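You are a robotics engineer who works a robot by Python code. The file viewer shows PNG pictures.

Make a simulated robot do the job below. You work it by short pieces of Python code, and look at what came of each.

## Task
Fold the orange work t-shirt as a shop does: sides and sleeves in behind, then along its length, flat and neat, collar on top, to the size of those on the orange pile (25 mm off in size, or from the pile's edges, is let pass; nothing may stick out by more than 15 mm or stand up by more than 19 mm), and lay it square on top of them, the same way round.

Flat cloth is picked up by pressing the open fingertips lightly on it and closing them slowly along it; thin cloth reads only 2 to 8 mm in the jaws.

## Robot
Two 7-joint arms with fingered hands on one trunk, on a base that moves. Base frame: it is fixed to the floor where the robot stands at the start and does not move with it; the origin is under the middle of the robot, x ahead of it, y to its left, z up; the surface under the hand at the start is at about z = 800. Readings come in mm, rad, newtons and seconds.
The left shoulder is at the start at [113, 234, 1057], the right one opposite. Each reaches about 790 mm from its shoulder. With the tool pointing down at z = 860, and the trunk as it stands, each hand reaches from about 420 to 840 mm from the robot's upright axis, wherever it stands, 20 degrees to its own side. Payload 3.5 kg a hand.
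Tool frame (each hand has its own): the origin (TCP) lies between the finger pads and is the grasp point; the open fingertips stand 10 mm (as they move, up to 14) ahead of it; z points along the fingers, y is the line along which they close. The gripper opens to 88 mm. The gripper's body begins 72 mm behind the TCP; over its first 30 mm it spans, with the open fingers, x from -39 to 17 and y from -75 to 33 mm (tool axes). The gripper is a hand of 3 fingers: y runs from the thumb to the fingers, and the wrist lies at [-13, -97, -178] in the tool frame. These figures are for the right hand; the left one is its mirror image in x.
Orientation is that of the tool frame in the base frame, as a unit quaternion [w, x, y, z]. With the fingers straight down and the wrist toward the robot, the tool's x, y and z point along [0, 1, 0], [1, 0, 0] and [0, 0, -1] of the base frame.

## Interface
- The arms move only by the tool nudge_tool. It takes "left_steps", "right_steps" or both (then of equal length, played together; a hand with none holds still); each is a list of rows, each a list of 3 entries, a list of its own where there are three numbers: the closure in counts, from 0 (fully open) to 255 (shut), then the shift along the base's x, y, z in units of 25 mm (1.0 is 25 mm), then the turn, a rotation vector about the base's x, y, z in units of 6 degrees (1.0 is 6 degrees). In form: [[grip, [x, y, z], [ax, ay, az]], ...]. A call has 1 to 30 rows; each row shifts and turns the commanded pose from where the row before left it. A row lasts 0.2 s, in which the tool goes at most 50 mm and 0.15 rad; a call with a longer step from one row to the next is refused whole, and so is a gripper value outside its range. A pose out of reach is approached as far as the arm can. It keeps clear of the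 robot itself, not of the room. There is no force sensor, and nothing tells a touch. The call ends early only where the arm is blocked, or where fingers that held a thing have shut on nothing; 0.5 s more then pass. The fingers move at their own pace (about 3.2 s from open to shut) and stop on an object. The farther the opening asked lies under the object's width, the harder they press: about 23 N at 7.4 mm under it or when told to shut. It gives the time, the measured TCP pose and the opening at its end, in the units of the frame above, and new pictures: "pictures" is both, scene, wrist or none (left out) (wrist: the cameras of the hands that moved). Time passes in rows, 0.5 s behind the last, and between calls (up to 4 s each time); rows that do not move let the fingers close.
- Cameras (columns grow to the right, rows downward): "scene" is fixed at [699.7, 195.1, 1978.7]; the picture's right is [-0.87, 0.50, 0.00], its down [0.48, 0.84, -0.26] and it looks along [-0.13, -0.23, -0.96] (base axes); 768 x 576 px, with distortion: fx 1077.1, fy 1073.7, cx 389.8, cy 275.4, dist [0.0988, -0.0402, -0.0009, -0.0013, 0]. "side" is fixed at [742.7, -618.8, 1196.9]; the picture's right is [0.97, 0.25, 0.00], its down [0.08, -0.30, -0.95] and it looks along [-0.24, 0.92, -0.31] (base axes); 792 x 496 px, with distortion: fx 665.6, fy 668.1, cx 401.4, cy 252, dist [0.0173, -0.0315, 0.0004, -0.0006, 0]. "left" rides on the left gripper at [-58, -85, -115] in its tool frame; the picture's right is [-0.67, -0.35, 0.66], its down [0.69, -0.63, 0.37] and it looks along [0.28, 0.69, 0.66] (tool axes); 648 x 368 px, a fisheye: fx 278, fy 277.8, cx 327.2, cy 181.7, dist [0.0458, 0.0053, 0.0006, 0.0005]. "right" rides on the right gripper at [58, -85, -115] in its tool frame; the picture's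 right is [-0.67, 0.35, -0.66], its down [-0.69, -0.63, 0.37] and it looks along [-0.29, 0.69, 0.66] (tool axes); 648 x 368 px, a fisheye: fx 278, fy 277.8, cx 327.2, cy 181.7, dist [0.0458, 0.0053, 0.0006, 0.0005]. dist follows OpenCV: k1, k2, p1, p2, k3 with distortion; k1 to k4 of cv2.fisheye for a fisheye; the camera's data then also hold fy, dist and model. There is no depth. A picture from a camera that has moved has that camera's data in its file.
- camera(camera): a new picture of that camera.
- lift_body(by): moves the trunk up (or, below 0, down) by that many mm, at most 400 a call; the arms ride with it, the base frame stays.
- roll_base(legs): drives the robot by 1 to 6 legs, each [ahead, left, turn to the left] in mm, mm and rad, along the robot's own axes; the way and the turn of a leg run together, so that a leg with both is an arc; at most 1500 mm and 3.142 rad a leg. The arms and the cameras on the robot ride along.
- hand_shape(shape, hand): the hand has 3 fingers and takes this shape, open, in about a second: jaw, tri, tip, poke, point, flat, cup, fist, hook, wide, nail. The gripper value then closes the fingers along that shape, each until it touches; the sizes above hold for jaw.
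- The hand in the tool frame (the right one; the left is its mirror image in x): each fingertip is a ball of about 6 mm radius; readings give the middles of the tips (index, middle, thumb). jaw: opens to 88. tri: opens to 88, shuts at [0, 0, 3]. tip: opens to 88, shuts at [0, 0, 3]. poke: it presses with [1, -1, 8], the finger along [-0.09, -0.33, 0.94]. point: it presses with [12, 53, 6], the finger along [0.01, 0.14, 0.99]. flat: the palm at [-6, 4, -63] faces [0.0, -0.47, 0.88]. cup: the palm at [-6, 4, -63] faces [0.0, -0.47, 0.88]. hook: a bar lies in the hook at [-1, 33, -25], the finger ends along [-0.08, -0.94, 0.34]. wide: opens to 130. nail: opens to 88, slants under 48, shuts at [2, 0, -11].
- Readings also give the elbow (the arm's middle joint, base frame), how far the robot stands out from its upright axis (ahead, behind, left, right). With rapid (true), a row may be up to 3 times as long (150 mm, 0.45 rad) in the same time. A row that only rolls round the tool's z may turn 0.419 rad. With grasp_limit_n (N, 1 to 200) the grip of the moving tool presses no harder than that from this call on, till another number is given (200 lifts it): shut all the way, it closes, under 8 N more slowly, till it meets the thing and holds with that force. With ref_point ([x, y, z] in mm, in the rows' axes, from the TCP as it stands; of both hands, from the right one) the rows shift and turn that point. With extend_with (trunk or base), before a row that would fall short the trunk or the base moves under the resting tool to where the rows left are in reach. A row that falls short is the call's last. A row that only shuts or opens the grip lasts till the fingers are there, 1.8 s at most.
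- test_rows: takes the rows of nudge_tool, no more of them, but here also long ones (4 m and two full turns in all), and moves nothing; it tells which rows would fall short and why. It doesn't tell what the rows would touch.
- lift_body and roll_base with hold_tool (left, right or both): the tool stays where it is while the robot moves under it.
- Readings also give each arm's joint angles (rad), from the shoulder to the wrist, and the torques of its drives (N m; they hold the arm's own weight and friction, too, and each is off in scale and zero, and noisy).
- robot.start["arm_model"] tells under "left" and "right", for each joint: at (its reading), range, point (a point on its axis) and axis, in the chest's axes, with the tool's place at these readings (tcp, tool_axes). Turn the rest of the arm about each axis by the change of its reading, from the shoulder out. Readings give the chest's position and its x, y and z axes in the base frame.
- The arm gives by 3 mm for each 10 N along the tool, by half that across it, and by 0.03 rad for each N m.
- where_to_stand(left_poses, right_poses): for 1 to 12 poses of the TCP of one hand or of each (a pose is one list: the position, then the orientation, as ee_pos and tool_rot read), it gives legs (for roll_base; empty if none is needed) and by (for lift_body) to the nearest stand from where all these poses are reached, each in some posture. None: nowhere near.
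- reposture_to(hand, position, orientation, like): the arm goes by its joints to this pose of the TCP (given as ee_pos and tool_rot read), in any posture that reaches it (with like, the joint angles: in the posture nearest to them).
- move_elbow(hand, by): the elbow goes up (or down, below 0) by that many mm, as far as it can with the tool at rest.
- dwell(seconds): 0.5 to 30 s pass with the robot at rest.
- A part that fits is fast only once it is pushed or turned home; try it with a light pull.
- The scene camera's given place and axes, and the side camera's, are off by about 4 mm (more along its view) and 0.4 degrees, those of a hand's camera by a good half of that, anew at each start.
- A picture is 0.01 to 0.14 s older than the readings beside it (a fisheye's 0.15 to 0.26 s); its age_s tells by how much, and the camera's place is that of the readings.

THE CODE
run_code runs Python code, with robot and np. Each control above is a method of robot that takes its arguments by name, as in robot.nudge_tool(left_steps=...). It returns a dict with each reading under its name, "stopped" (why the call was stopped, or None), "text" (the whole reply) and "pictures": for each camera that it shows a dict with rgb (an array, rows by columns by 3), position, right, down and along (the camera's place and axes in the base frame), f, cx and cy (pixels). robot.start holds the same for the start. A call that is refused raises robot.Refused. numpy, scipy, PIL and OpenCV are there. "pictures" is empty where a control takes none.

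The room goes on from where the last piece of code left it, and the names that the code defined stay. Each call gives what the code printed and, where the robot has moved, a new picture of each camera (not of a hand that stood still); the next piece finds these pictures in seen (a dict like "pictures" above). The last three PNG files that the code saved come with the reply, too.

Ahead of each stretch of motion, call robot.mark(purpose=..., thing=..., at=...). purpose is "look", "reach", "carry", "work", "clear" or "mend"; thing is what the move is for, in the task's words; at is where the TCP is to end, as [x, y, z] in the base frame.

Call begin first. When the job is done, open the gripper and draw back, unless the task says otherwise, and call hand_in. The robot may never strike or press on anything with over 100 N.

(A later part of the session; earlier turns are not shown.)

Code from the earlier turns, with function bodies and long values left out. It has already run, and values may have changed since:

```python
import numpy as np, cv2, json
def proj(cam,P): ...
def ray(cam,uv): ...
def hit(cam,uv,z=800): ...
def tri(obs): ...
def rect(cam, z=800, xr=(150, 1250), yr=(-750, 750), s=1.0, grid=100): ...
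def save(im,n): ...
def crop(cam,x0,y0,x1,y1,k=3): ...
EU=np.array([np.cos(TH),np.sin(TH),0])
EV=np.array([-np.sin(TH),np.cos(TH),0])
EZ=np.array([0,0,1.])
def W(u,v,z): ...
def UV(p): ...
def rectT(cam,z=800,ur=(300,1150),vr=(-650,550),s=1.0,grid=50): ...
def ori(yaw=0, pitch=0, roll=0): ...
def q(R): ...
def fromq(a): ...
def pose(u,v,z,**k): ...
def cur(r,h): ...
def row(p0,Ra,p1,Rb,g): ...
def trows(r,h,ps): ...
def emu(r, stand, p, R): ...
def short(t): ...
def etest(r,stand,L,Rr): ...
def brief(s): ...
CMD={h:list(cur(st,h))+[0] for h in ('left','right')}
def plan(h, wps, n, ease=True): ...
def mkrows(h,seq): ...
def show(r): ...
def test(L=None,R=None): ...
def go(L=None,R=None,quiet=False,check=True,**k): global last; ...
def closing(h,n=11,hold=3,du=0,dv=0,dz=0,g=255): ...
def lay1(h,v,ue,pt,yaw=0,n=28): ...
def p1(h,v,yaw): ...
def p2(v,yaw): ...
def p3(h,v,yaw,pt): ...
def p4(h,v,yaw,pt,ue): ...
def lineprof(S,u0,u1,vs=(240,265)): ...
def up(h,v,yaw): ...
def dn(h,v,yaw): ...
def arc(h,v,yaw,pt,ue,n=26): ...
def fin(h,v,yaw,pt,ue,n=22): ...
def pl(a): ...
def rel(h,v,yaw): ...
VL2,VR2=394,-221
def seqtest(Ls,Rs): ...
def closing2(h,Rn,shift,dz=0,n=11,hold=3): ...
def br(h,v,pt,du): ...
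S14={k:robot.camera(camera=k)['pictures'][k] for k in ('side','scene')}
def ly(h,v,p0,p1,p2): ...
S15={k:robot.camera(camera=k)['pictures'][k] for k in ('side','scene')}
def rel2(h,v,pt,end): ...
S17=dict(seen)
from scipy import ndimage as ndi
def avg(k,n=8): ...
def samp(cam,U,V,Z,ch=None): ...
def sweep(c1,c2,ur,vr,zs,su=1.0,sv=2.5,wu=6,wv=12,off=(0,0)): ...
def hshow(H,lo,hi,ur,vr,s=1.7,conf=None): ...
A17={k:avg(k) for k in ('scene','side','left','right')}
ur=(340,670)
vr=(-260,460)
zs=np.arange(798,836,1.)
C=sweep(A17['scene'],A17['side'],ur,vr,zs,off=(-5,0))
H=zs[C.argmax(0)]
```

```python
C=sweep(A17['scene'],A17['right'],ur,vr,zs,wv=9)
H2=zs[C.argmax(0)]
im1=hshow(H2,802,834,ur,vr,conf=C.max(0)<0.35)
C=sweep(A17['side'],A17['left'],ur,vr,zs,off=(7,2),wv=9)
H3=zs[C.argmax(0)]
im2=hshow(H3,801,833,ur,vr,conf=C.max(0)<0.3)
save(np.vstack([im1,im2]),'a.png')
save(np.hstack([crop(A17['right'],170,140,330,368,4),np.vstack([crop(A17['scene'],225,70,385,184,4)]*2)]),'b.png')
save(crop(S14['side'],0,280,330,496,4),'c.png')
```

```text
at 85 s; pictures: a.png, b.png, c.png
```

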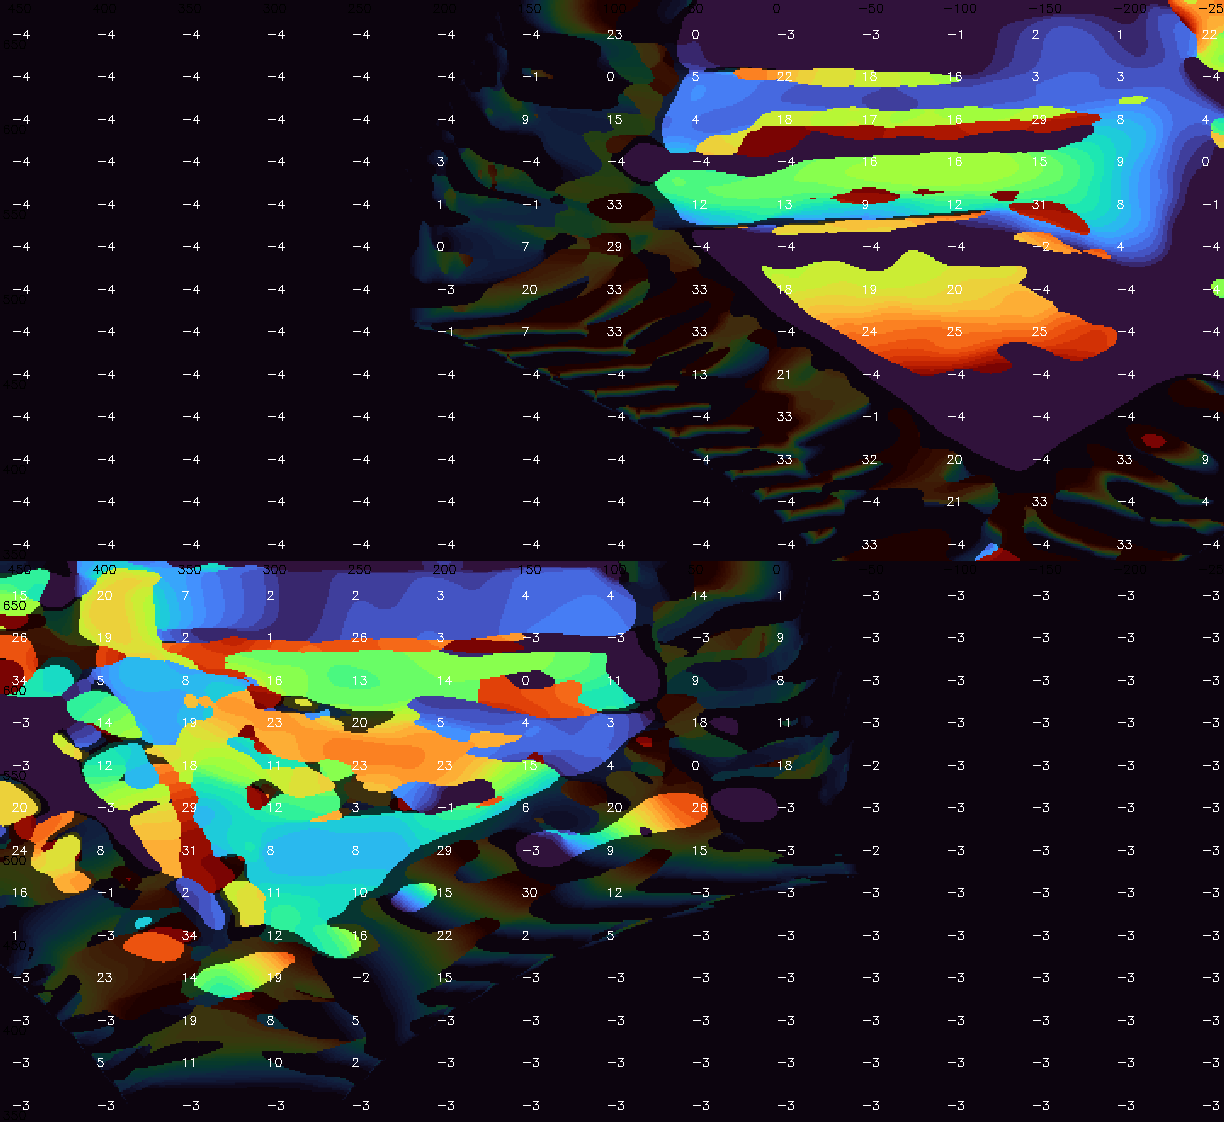

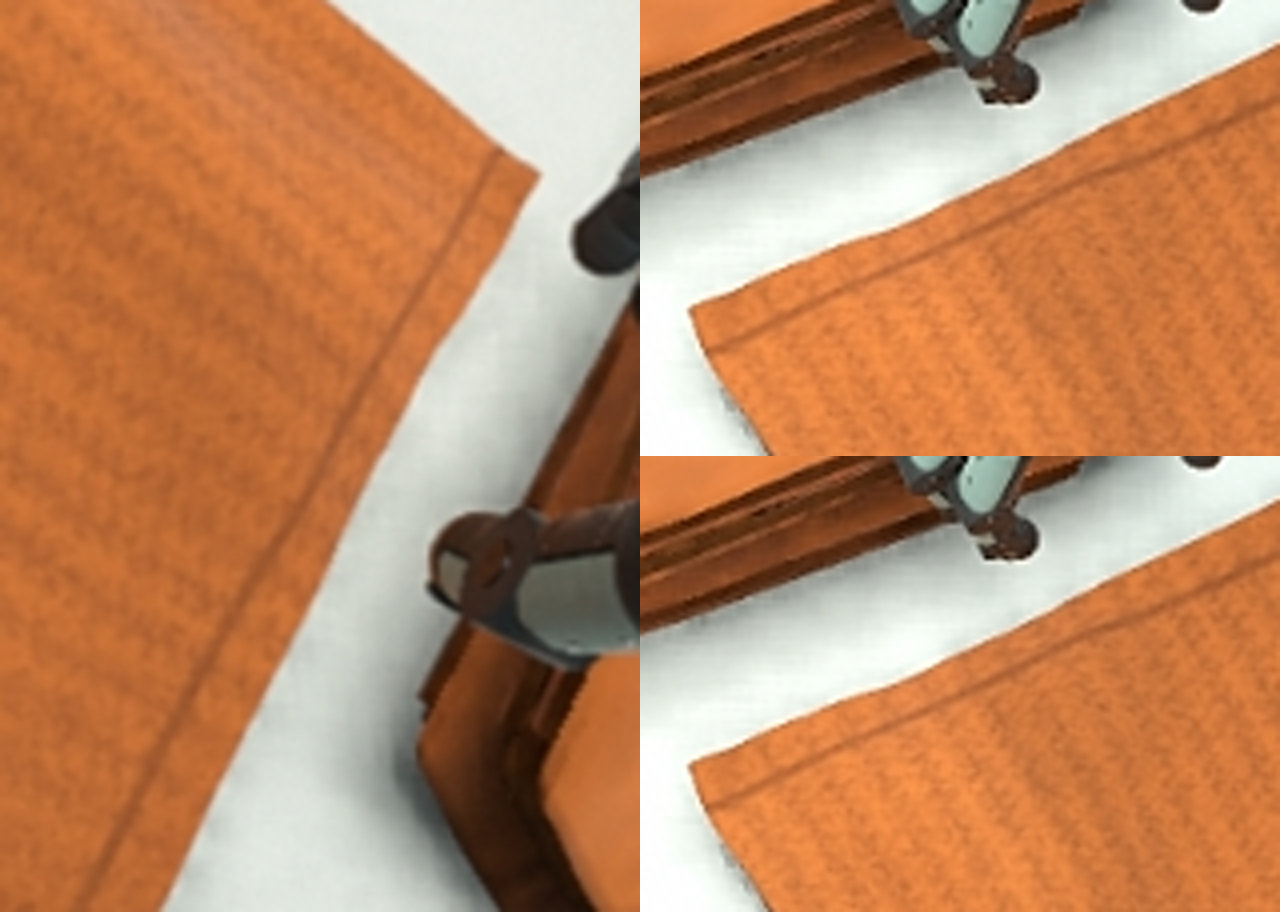

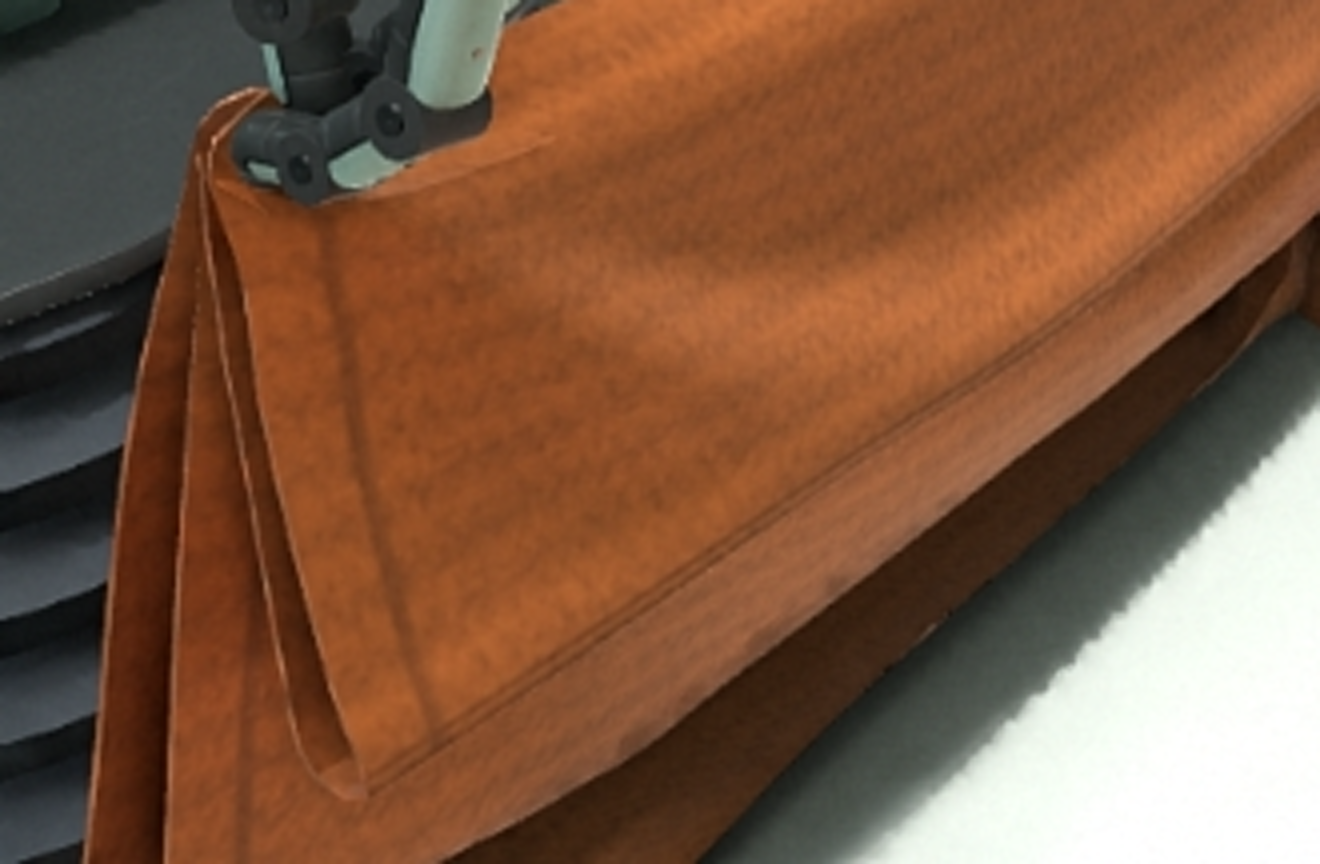

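```python
robot.mark(purpose='work',thing='smooth the ridge out of the orange t-shirt',at=W(564,210,812).tolist())
L=plan('left',[(570,270,895,ori(-2,-1),46),(564,212,850,ori(0,-1.7),46),(564,210,828,ori(0,-1.7),46),(564,210,811.5,ori(0,-1.7),46)],15)
R=plan('right',[(548,-110,895,ori(0,2),46),(561,-52,850,ori(0,3.7),46),(561,-50,824,ori(0,3.7),46),(561,-50,807.5,ori(0,3.7),46)],15)
r=go(L,R)
```

```text
left uvz [561.3 209.4 813.3] err [-2.7 -0.6  1.8] rot [-0.1 -0.2 -0.1] w 70.8 tips [[-5.3, 40.5, 3.1], [9.7, 42.2, 2.7], [-0.2, -43.1, 2.2]] 
   q [0.998, 0.754, -0.932, 1.625, 1.021, -1.395, 1.323] tq [16.63, 3.03, 3.4, 2.15, 0.18, -0.06, 0.1]
right uvz [558.8 -49.9 812.8] err [-2.2  0.1  5.3] rot [-0.   0.2 -0.1] w 71.1 tips [[4.3, 41.9, 3.7], [-8.6, 42.1, 4.2], [-0.8, -42.2, 2.3]] 
   q [1.604, 0.775, -1.824, 1.778, -2.848, 1.286, -1.602] tq [8.82, 2.38, 2.08, 0.19, 0.34, -0.07, -0.08]
t 88.1 stopped None chest [18.2, 0.3, 1138.1] base [-2.8, -1.4, 0.001]
at 88 s; pictures: scene, right, left, side
```

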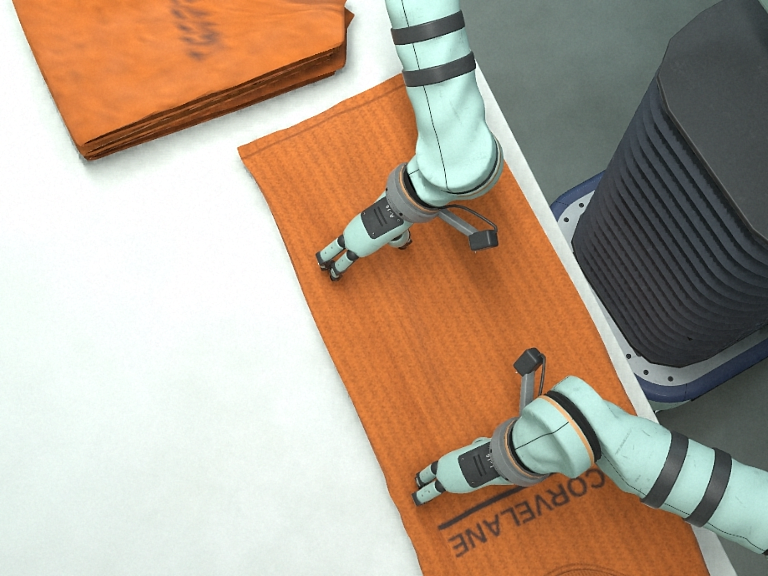

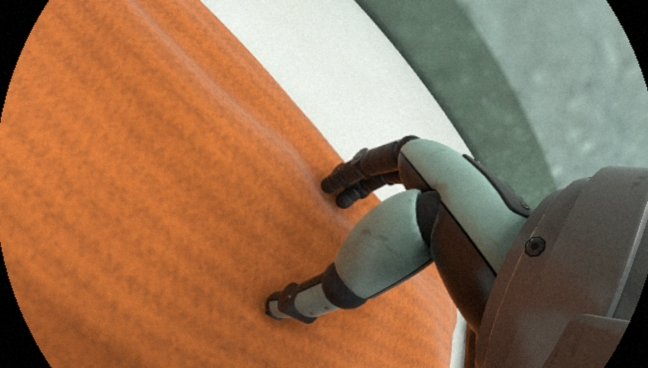

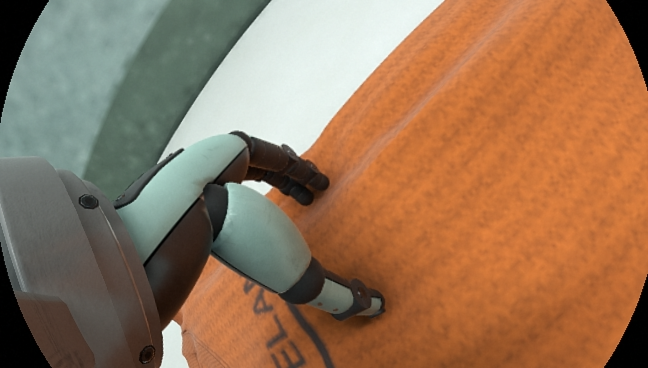

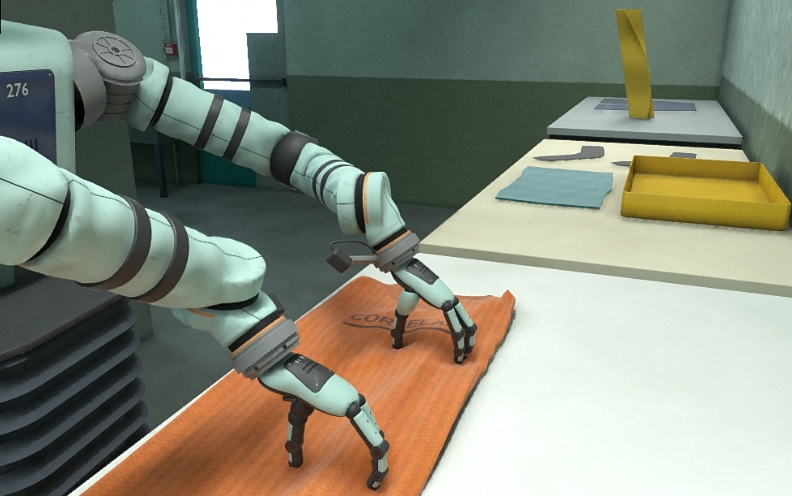

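```python
def spread(h,z,pt):
    p,R,g=CMD[h]; p=p.copy(); p[2]=z; Rn=ori(0,pt)
    a=[(p,Rn,46),(p,Rn,46)]
    for du,g in ((1.5,46),(3,37),(4.5,28),(6,18),(7.5,9),(8,0),(8,0),(8,0)): a.append((p+W(du,0,0),Rn,g))
    return a
r=go(spread('left',807.5,0.6),spread('right',807.5,1.5))
S18={k:robot.camera(camera=k)['pictures'][k] for k in ('side','scene')}
save(crop(S18['side'],260,250,560,496,4),'a.png')
```

```text
left uvz [569.9 209.7 810.5] err [-2.1 -0.3  3. ] rot [ 0.1  0.  -0.1] w 81.4 tips [[-5.5, 48.8, 2.3], [8.7, 50.5, 2.9], [-2.9, -47.7, 0.5]] 
   q [0.993, 0.742, -0.932, 1.606, 0.969, -1.354, 1.311] tq [15.33, 2.19, 2.52, 1.85, 0.26, -0.01, 0.06]
right uvz [567.5 -50.  810.9] err [-1.5  0.   3.4] rot [-0.1 -0.6  0. ] w 75.0 tips [[5.0, 47.1, 3.0], [-9.9, 49.5, 3.0], [-0.3, -46.4, 1.2]] 
   q [1.6, 0.771, -1.812, 1.733, -2.791, 1.244, -1.639] tq [11.2, 3.3, 2.68, -0.81, 0.26, 0.07, -0.04]
t 95.5 stopped None chest [18.7, 0.4, 1137.9] base [-2.8, -1.4, 0.001]
at 96 s; pictures: scene, right, left, side, a.png
```

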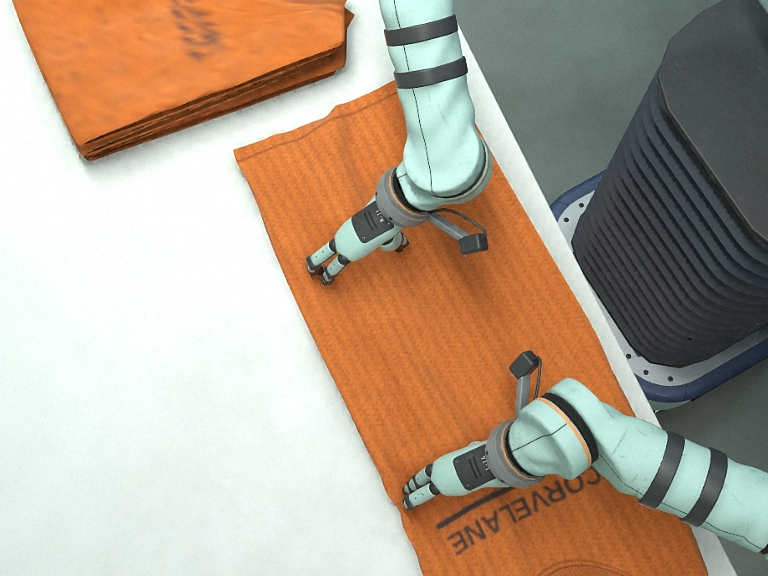

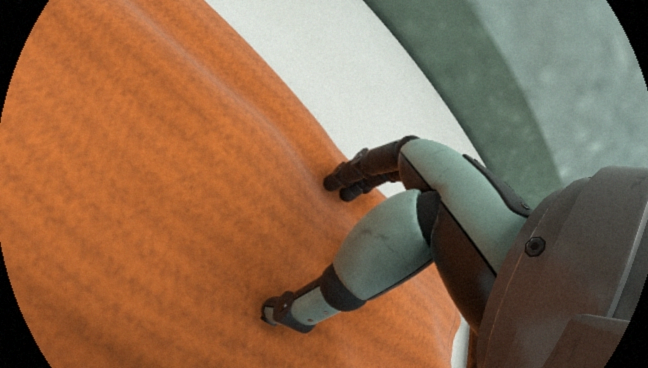

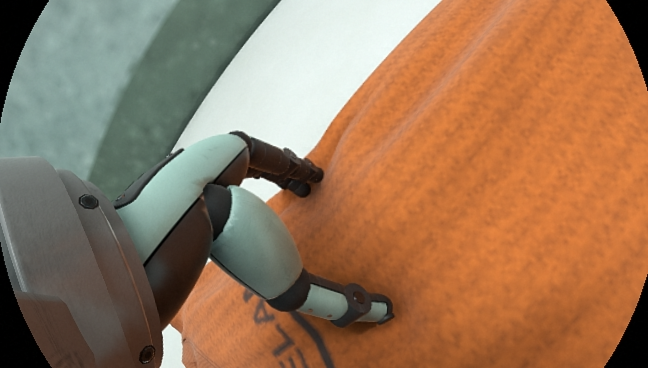

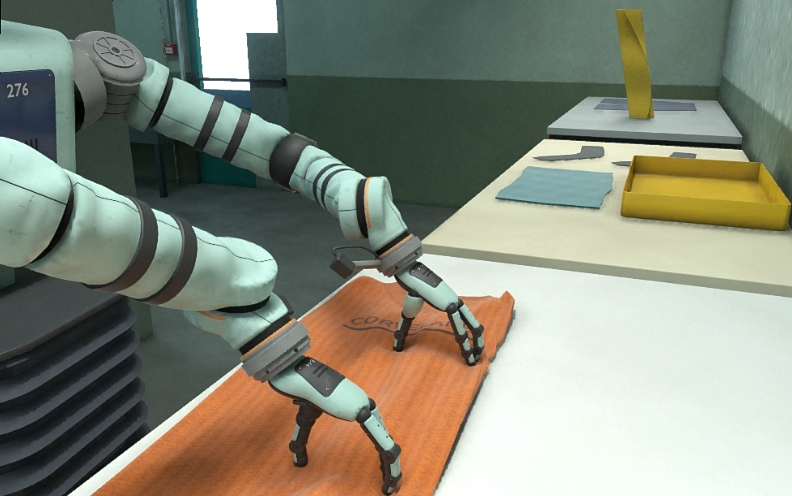

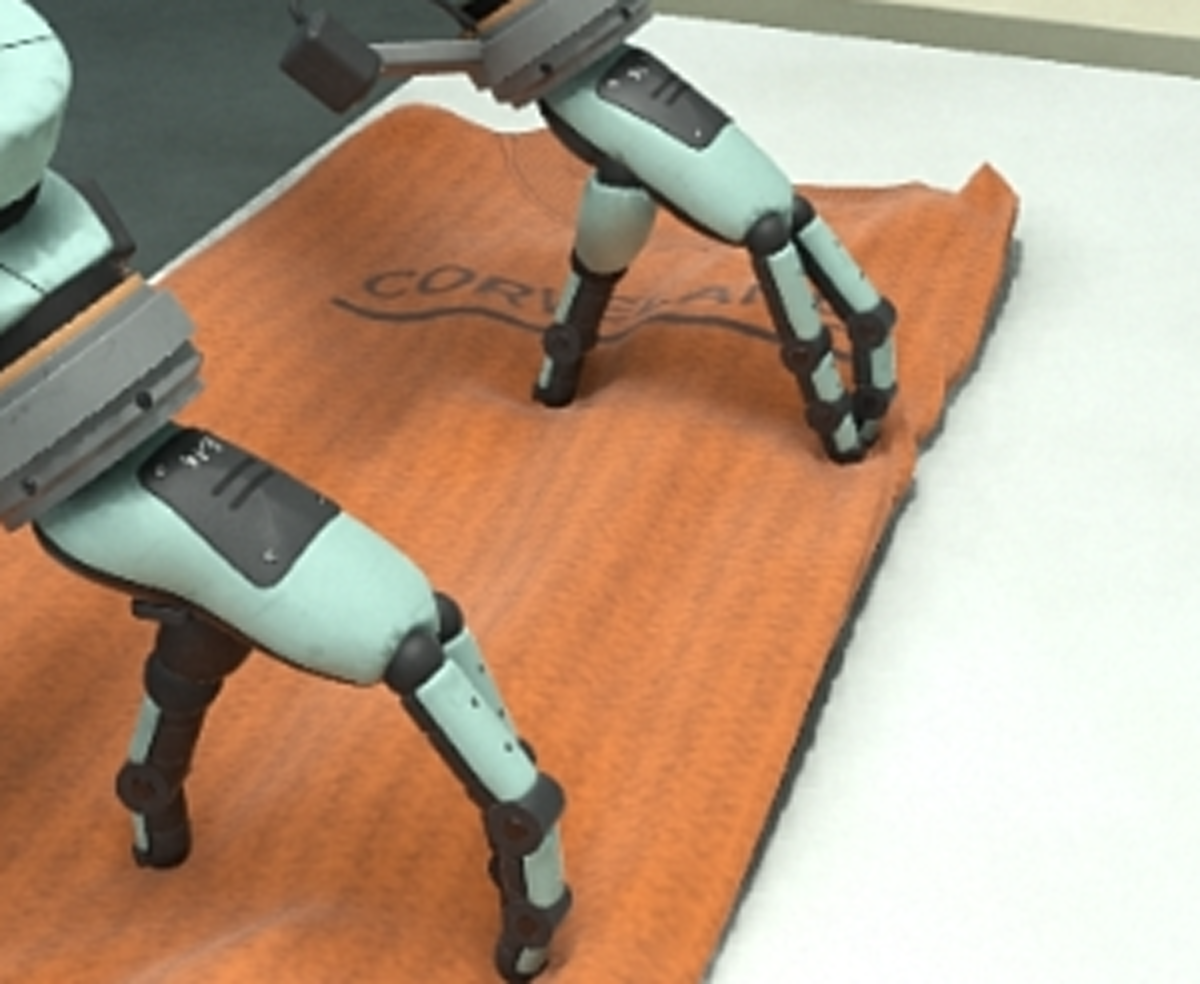

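```python
robot.mark(purpose='clear',thing='orange t-shirt',at=W(575,300,930).tolist())
L=plan('left',[(572,210,850,ori(0,0),30),(590,330,935,ori(0,0),128)],12)
R=plan('right',[(569,-50,850,ori(0,0),30),(500,-170,935,ori(0,0),128)],12)
r=go(L,R)
A19={k:avg(k,6) for k in ('scene','side')}
C=sweep(A19['scene'],A19['side'],ur,vr,zs,off=(-5,0))
H19=zs[C.argmax(0)]
save(hshow(H19,800,832,ur,vr,conf=C.max(0)<0.35),'a.png')
save(crop(A19['side'],200,250,560,496,3.5),'b.png')
save(rectT(A19['scene'],z=810,ur=(300,720),vr=(-300,480),s=1.7),'c.png')
```

```text
left uvz [588.7 329.3 935.6] err [-1.3 -0.7  0.6] rot [-0.1 -0.4 -0.1] w 42.8 tips [[-4.7, 28.6, 3.7], [9.2, 28.0, 2.6], [-0.4, -27.6, 2.8]] 
   q [1.089, 1.037, -0.754, 1.595, 1.372, -1.395, 1.019] tq [18.64, 3.85, 4.35, 1.68, -0.18, 0.1, 0.09]
right uvz [ 498.  -170.   935.5] err [-2.  -0.   0.5] rot [-0.1 -0.1  0. ] w 42.3 tips [[5.4, 26.6, 3.7], [-8.7, 27.4, 3.1], [-0.5, -28.0, 3.3]] 
   q [1.815, 1.365, -1.819, 2.276, -2.623, 1.288, -1.829] tq [11.09, 1.95, 4.68, -1.59, -0.37, -0.07, -0.01]
t 99.4 stopped None chest [19.5, 0.1, 1139.0] base [-2.8, -1.4, 0.001]
at 99 s; pictures: scene, right, left, side, a.png, b.png, c.png
```

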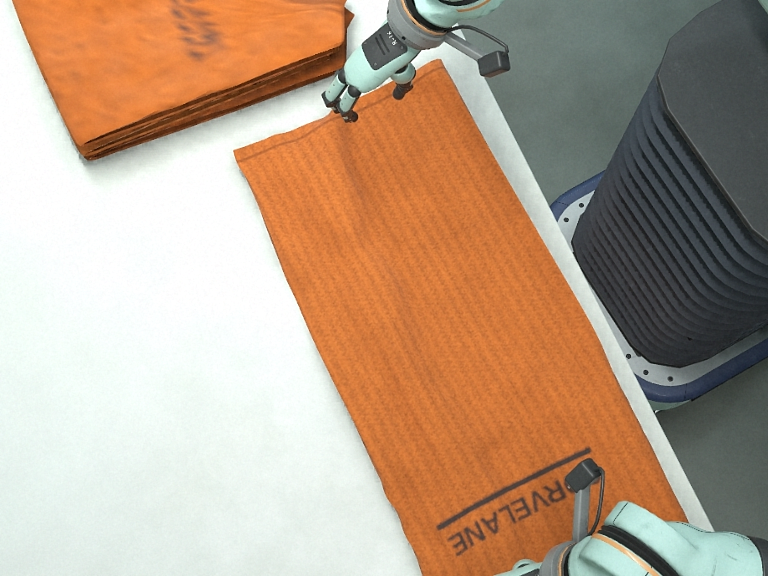

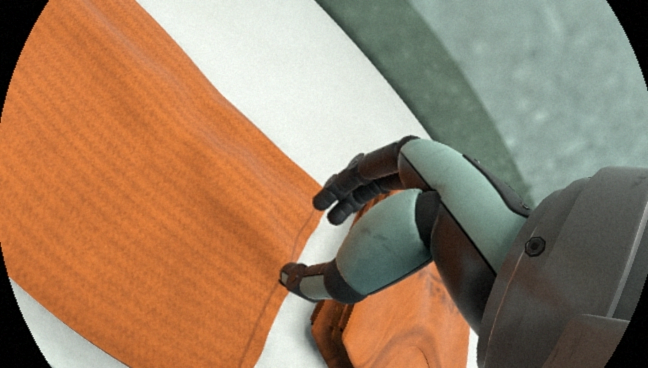

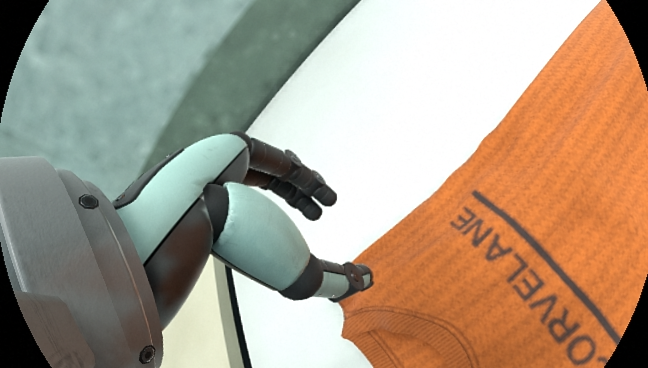

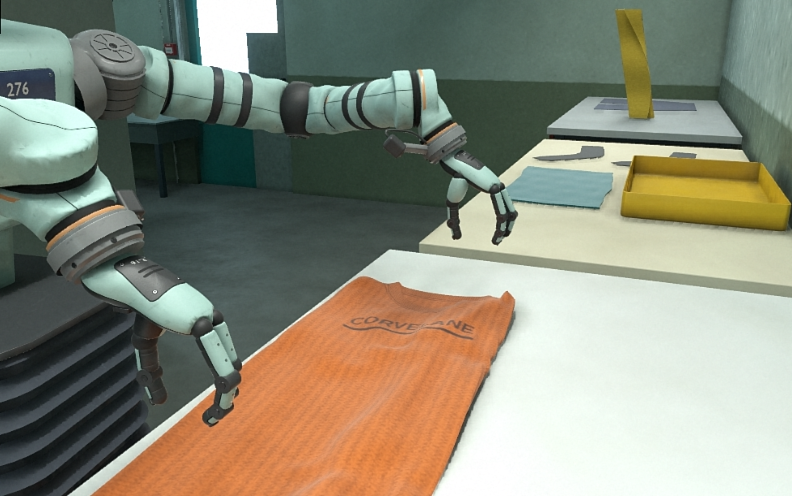

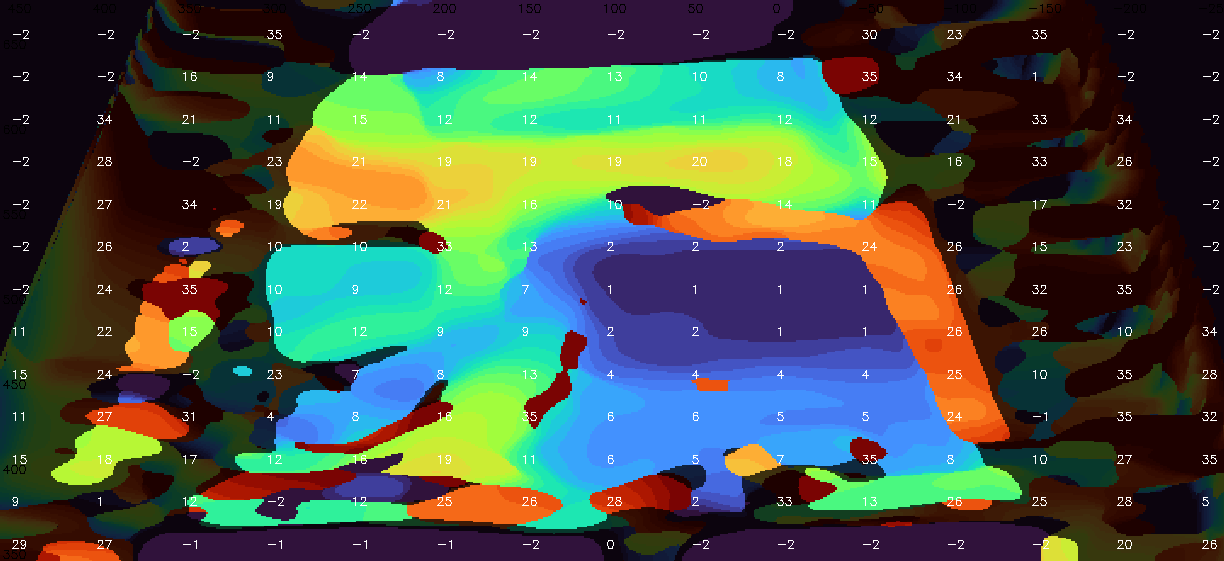

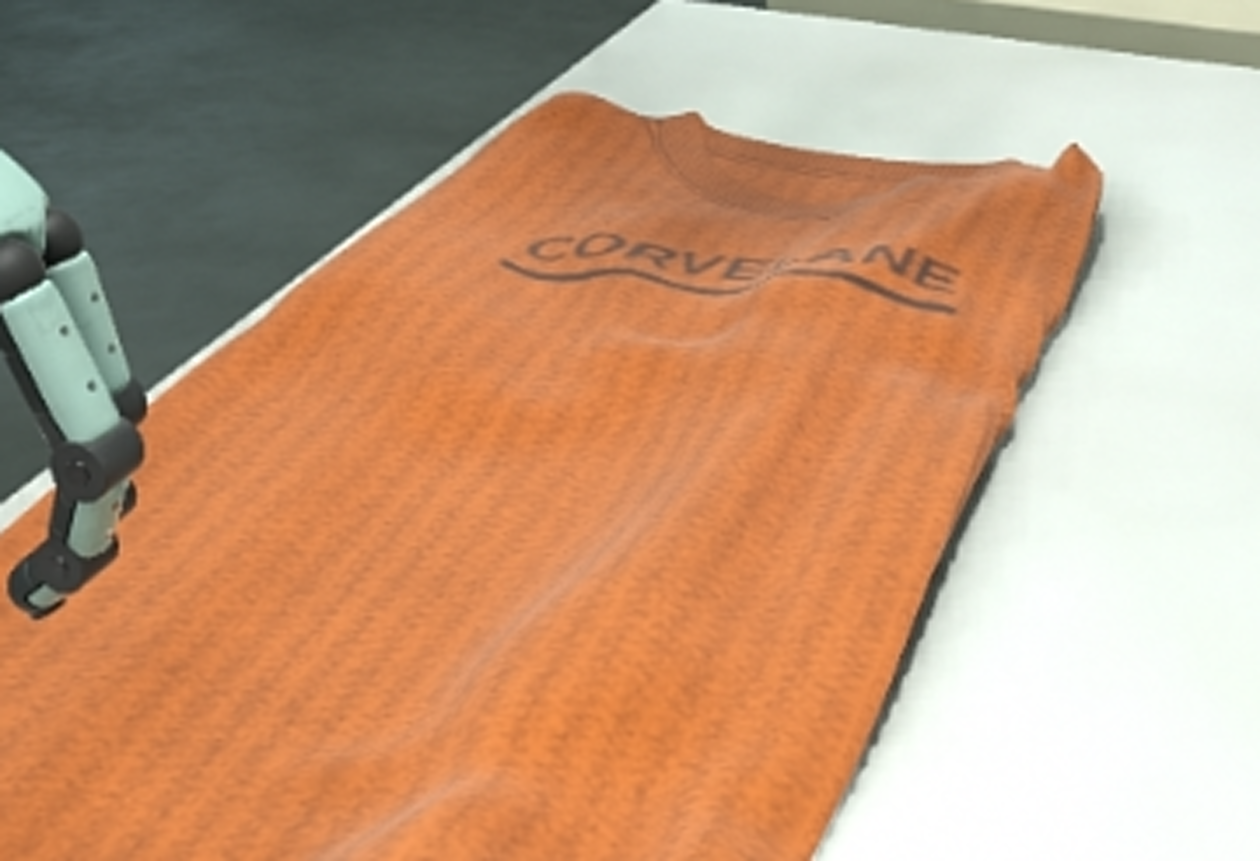

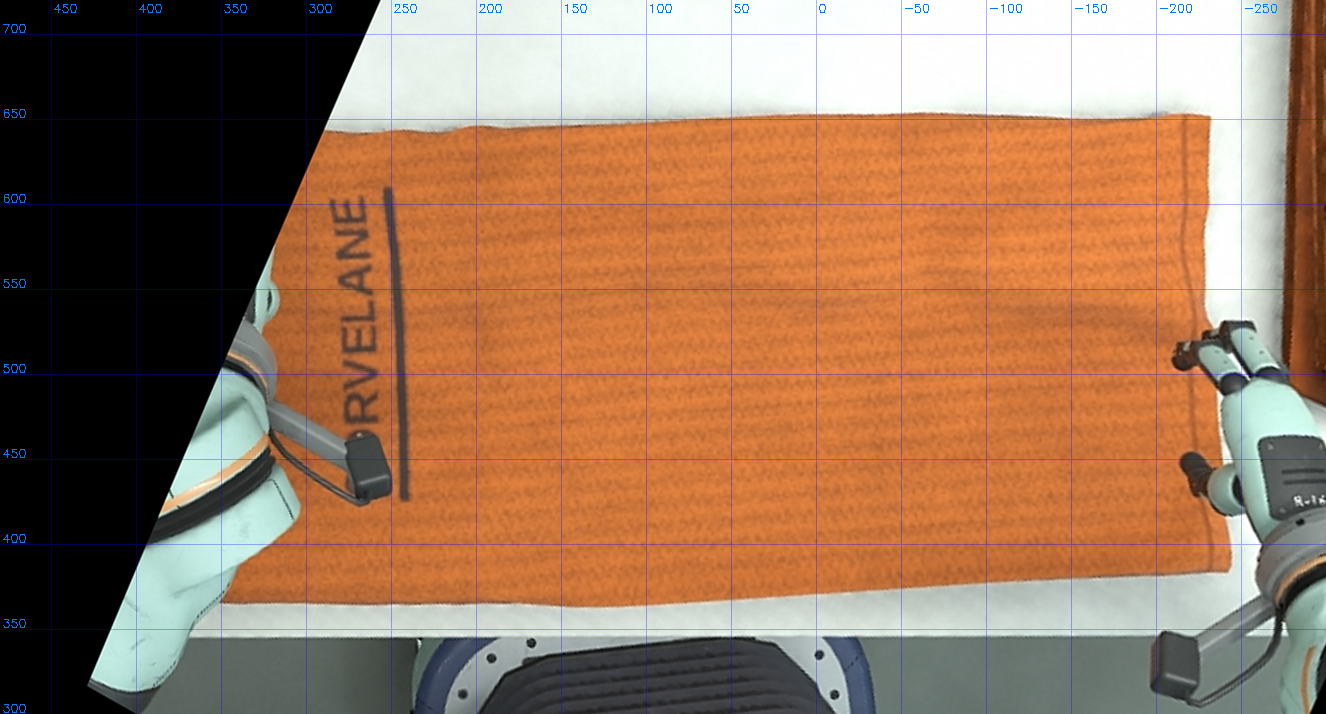

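```python
p,e=tri([(S14['scene'],(380.5,49)),(S14['side'],(90,478))]);print('hem corner',UV(p).round(0),e)
# side-camera rays along the flap's edge, cut with u planes, shown in the scene picture
im=crop(S14['scene'],340,0,640,576,2).copy()
for px in [(140,446),(200,404),(260,358),(310,318),(354,283)]:
    d=ray(S14['side'],[px])[0]
    for u,col in ((460,(0,255,255)),(480,(0,255,0)),(500,(255,0,255))):
        t=(u-S14['side']['position']@EU)/(d@EU);P=S14['side']['position']+t*d
        a=proj(S14['scene'],P);cv2.circle(im,(int((a[0]-340)*2),int(a[1]*2)),3,col,-1)
        if u==480: print(px,UV(P).round(0))
save(im,'a.png')
save(crop(S15['side'],340,260,520,496,4),'b.png')
```

```text
hem corner [ 461. -240.  900.] [[0.4, -0.8], [1.3, 0.3]]
(140, 446) [ 480. -211.  913.]
(200, 404) [ 480. -143.  909.]
(260, 358) [480. -54. 908.]
(310, 318) [480.  43. 909.]
(354, 283) [480. 153. 910.]
at 99 s; pictures: a.png, b.png
```

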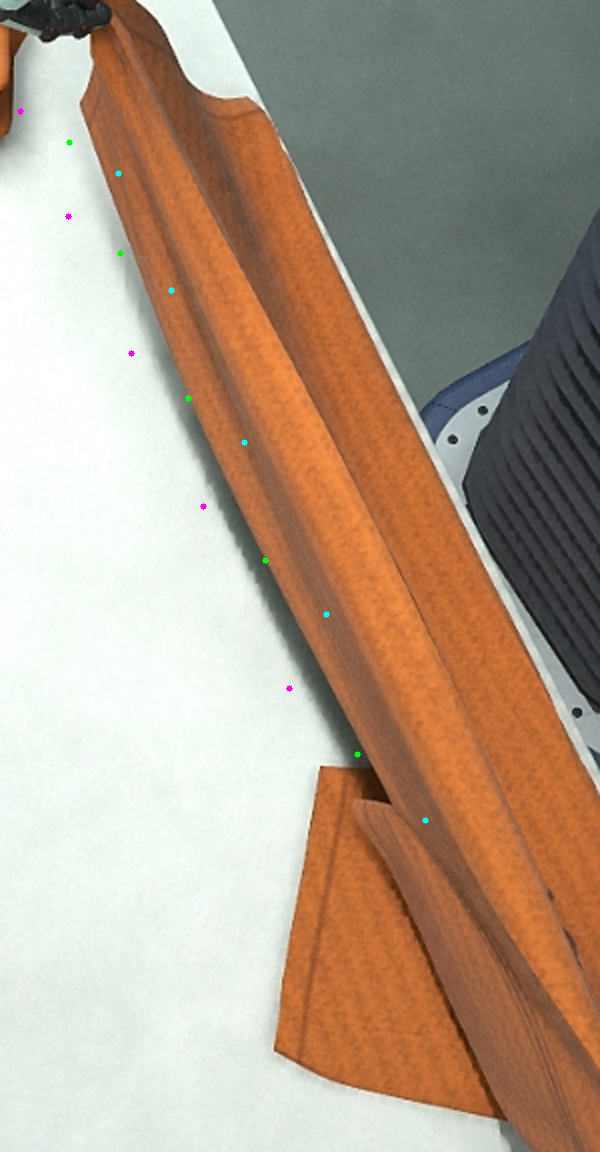

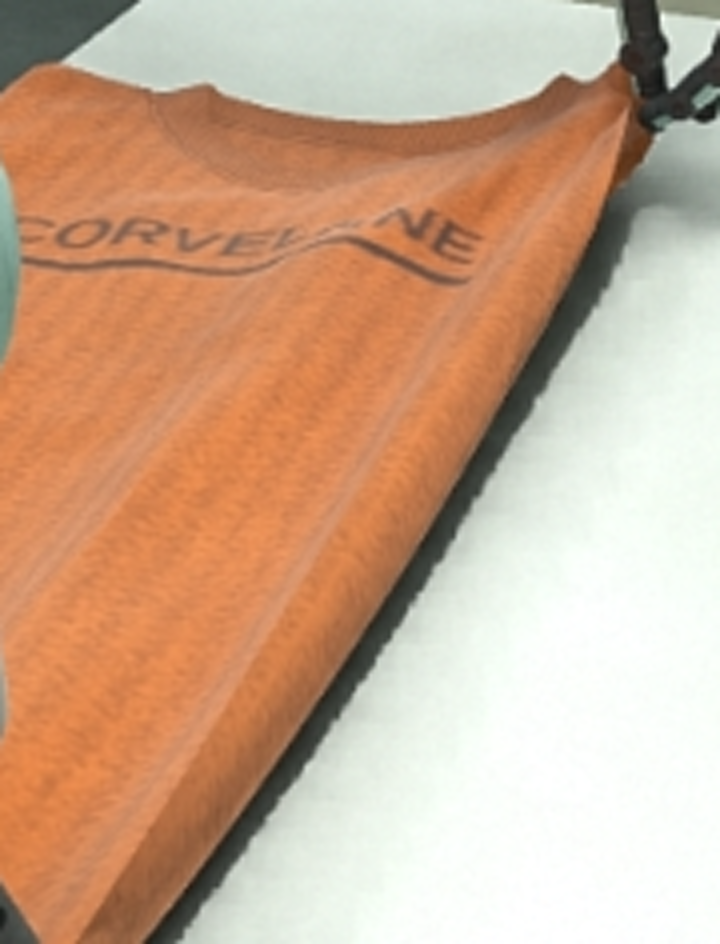

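```python
print(UV(hit(seen['scene'],[(236,156),(243,172)],806)))
VL3,VR3=390,-209
robot.mark(purpose='mend',thing='far side flap of the orange t-shirt, doubled back under the body',at=W(637,VL3,808).tolist())
L=plan('left',[(625,378,880,ori(0,0),185),(638,VL3,845,ori(0,0),185),(638,VL3,824,ori(0,0),185),(638,VL3,808,ori(0,0),185)],14)
R=plan('right',[(610,-202,880,ori(0,0),185),(644,VR3,845,ori(0,0),185),(644,VR3,824,ori(0,0),185),(644,VR3,808,ori(0,0),185)],14)
r=go(L,R)
```

```text
[[ 650.91794632 -225.16504592  806.        ]
 [ 650.78783327 -203.56366635  806.        ]]
left uvz [635.9 389.6 812.6] err [-2.1 -0.4  4.6] rot [-0.  -0.2 -0.1] w 24.2 tips [[-4.5, 18.3, 2.4], [9.1, 17.9, 2.4], [-0.3, -18.4, 2.0]] 
   q [1.019, 0.817, -0.759, 1.047, 1.257, -1.004, 0.524] tq [14.11, 2.8, 1.51, 0.73, 0.12, -0.27, -0.07]
right uvz [ 641.4 -210.3  812.7] err [-2.6 -1.3  4.7] rot [-0.  -0.2 -0.1] w 23.9 tips [[5.3, 17.4, 4.4], [-8.7, 18.3, 3.3], [-0.8, -18.4, 2.6]] 
   q [1.492, 1.065, -1.777, 1.511, -2.477, 0.803, -1.967] tq [10.12, 3.53, 1.73, -1.53, -0.02, 0.08, -0.1]
t 102.7 stopped None chest [16.7, 0.2, 1139.4] base [-2.8, -1.4, 0.001]
at 103 s; pictures: scene, right, left, side
```

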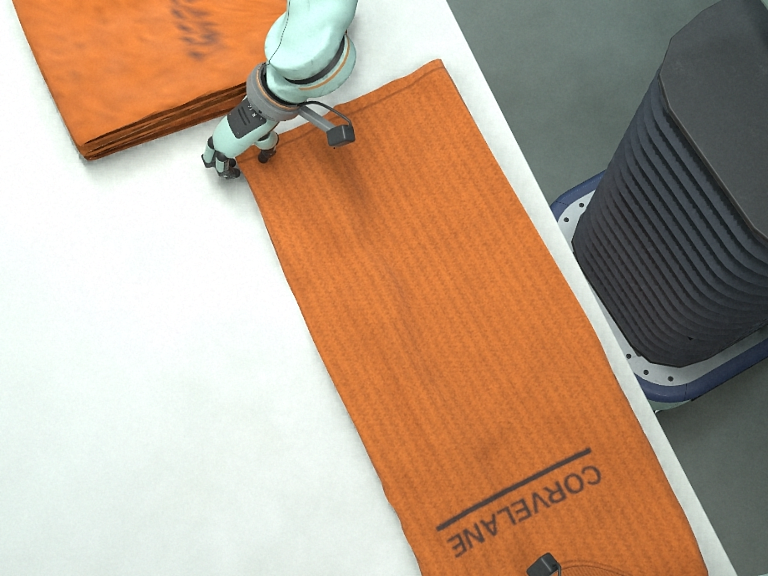

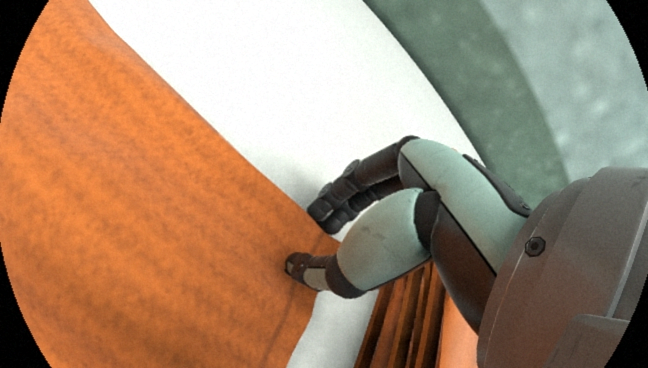

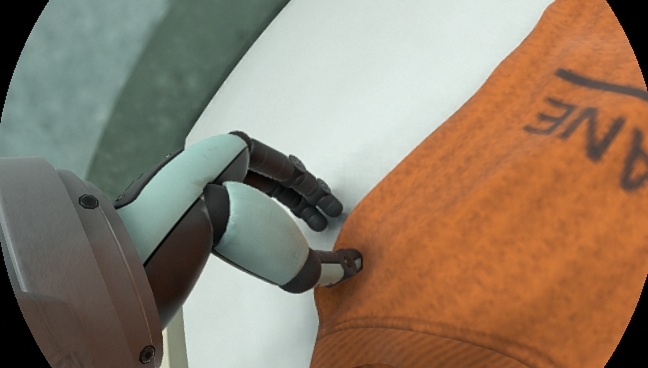

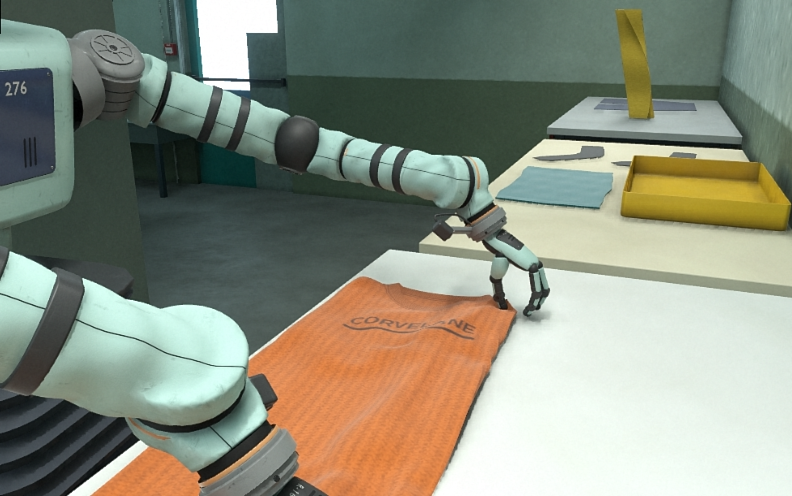

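```python
robot.mark(purpose='mend',thing='far side flap of the orange t-shirt, doubled back under the body',at=W(622,VL3,880).tolist())
r=go(closing('left',n=7,hold=4),closing('right',n=7,hold=4))
S20={k:robot.camera(camera=k)['pictures'][k] for k in ('left','right')}
save(np.hstack([crop(S20['left'],260,170,400,310,5),crop(S20['right'],250,170,390,310,5)]),'b.png')
r=go(plan('left',[(636,VL3+1,835),(626,VL3+3,880)],8),plan('right',[(642,VR3-1,835),(634,VR3-3,880)],8))
```

```text
left uvz [636.6 389.5 810.4] err [-1.4 -0.5  2.4] rot [-0.  -0.2 -0.1] w 2.5 tips [[-4.9, 5.6, 3.5], [9.9, 4.6, 1.8], [-0.8, -6.6, 0.3]] 
   q [1.018, 0.819, -0.759, 1.051, 1.253, -1.0, 0.527] tq [17.02, 3.9, 2.51, 1.8, -0.02, -0.16, 0.06]
right uvz [ 642.7 -209.9  811.2] err [-1.3 -0.9  3.2] rot [-0.1 -0.2  0. ] w 3.2 tips [[6.8, 6.4, 2.9], [-9.8, 7.3, 2.0], [0.0, -3.0, 0.8]] 
   q [1.491, 1.065, -1.775, 1.513, -2.487, 0.803, -1.958] tq [10.88, 4.16, 3.04, -1.48, -0.12, 0.12, -0.01]
t 106.5 stopped None chest [18.5, 0.2, 1139.1] base [-2.8, -1.4, 0.001]
left uvz [625.  392.6 880.9] err [-1.  -0.4  0.9] rot [-0.  -0.2 -0.1] w 1.4 tips [[-4.9, 5.6, 3.5], [9.9, 4.6, 1.8], [-1.5, -5.9, 2.8]] 
   q [1.047, 0.948, -0.719, 1.25, 1.346, -1.183, 0.656] tq [20.01, 4.61, 3.55, 1.73, 0.02, 0.15, 0.08]
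right uvz [ 632.4 -212.4  880.8] err [-1.6 -0.4  0.8] rot [-0.1 -0.1  0. ] w 2.3 tips [[6.8, 6.4, 2.9], [-9.6, 6.3, 1.3], [-0.2, -1.6, -0.7]] 
   q [1.634, 1.192, -1.78, 1.67, -2.391, 0.908, -2.063] tq [13.23, 4.2, 5.35, -2.12, -0.35, -0.19, 0.0]
t 108.8 stopped None chest [19.8, 0.1, 1139.0] base [-2.8, -1.4, 0.001]
at 109 s; pictures: scene, right, left, side, b.png
```

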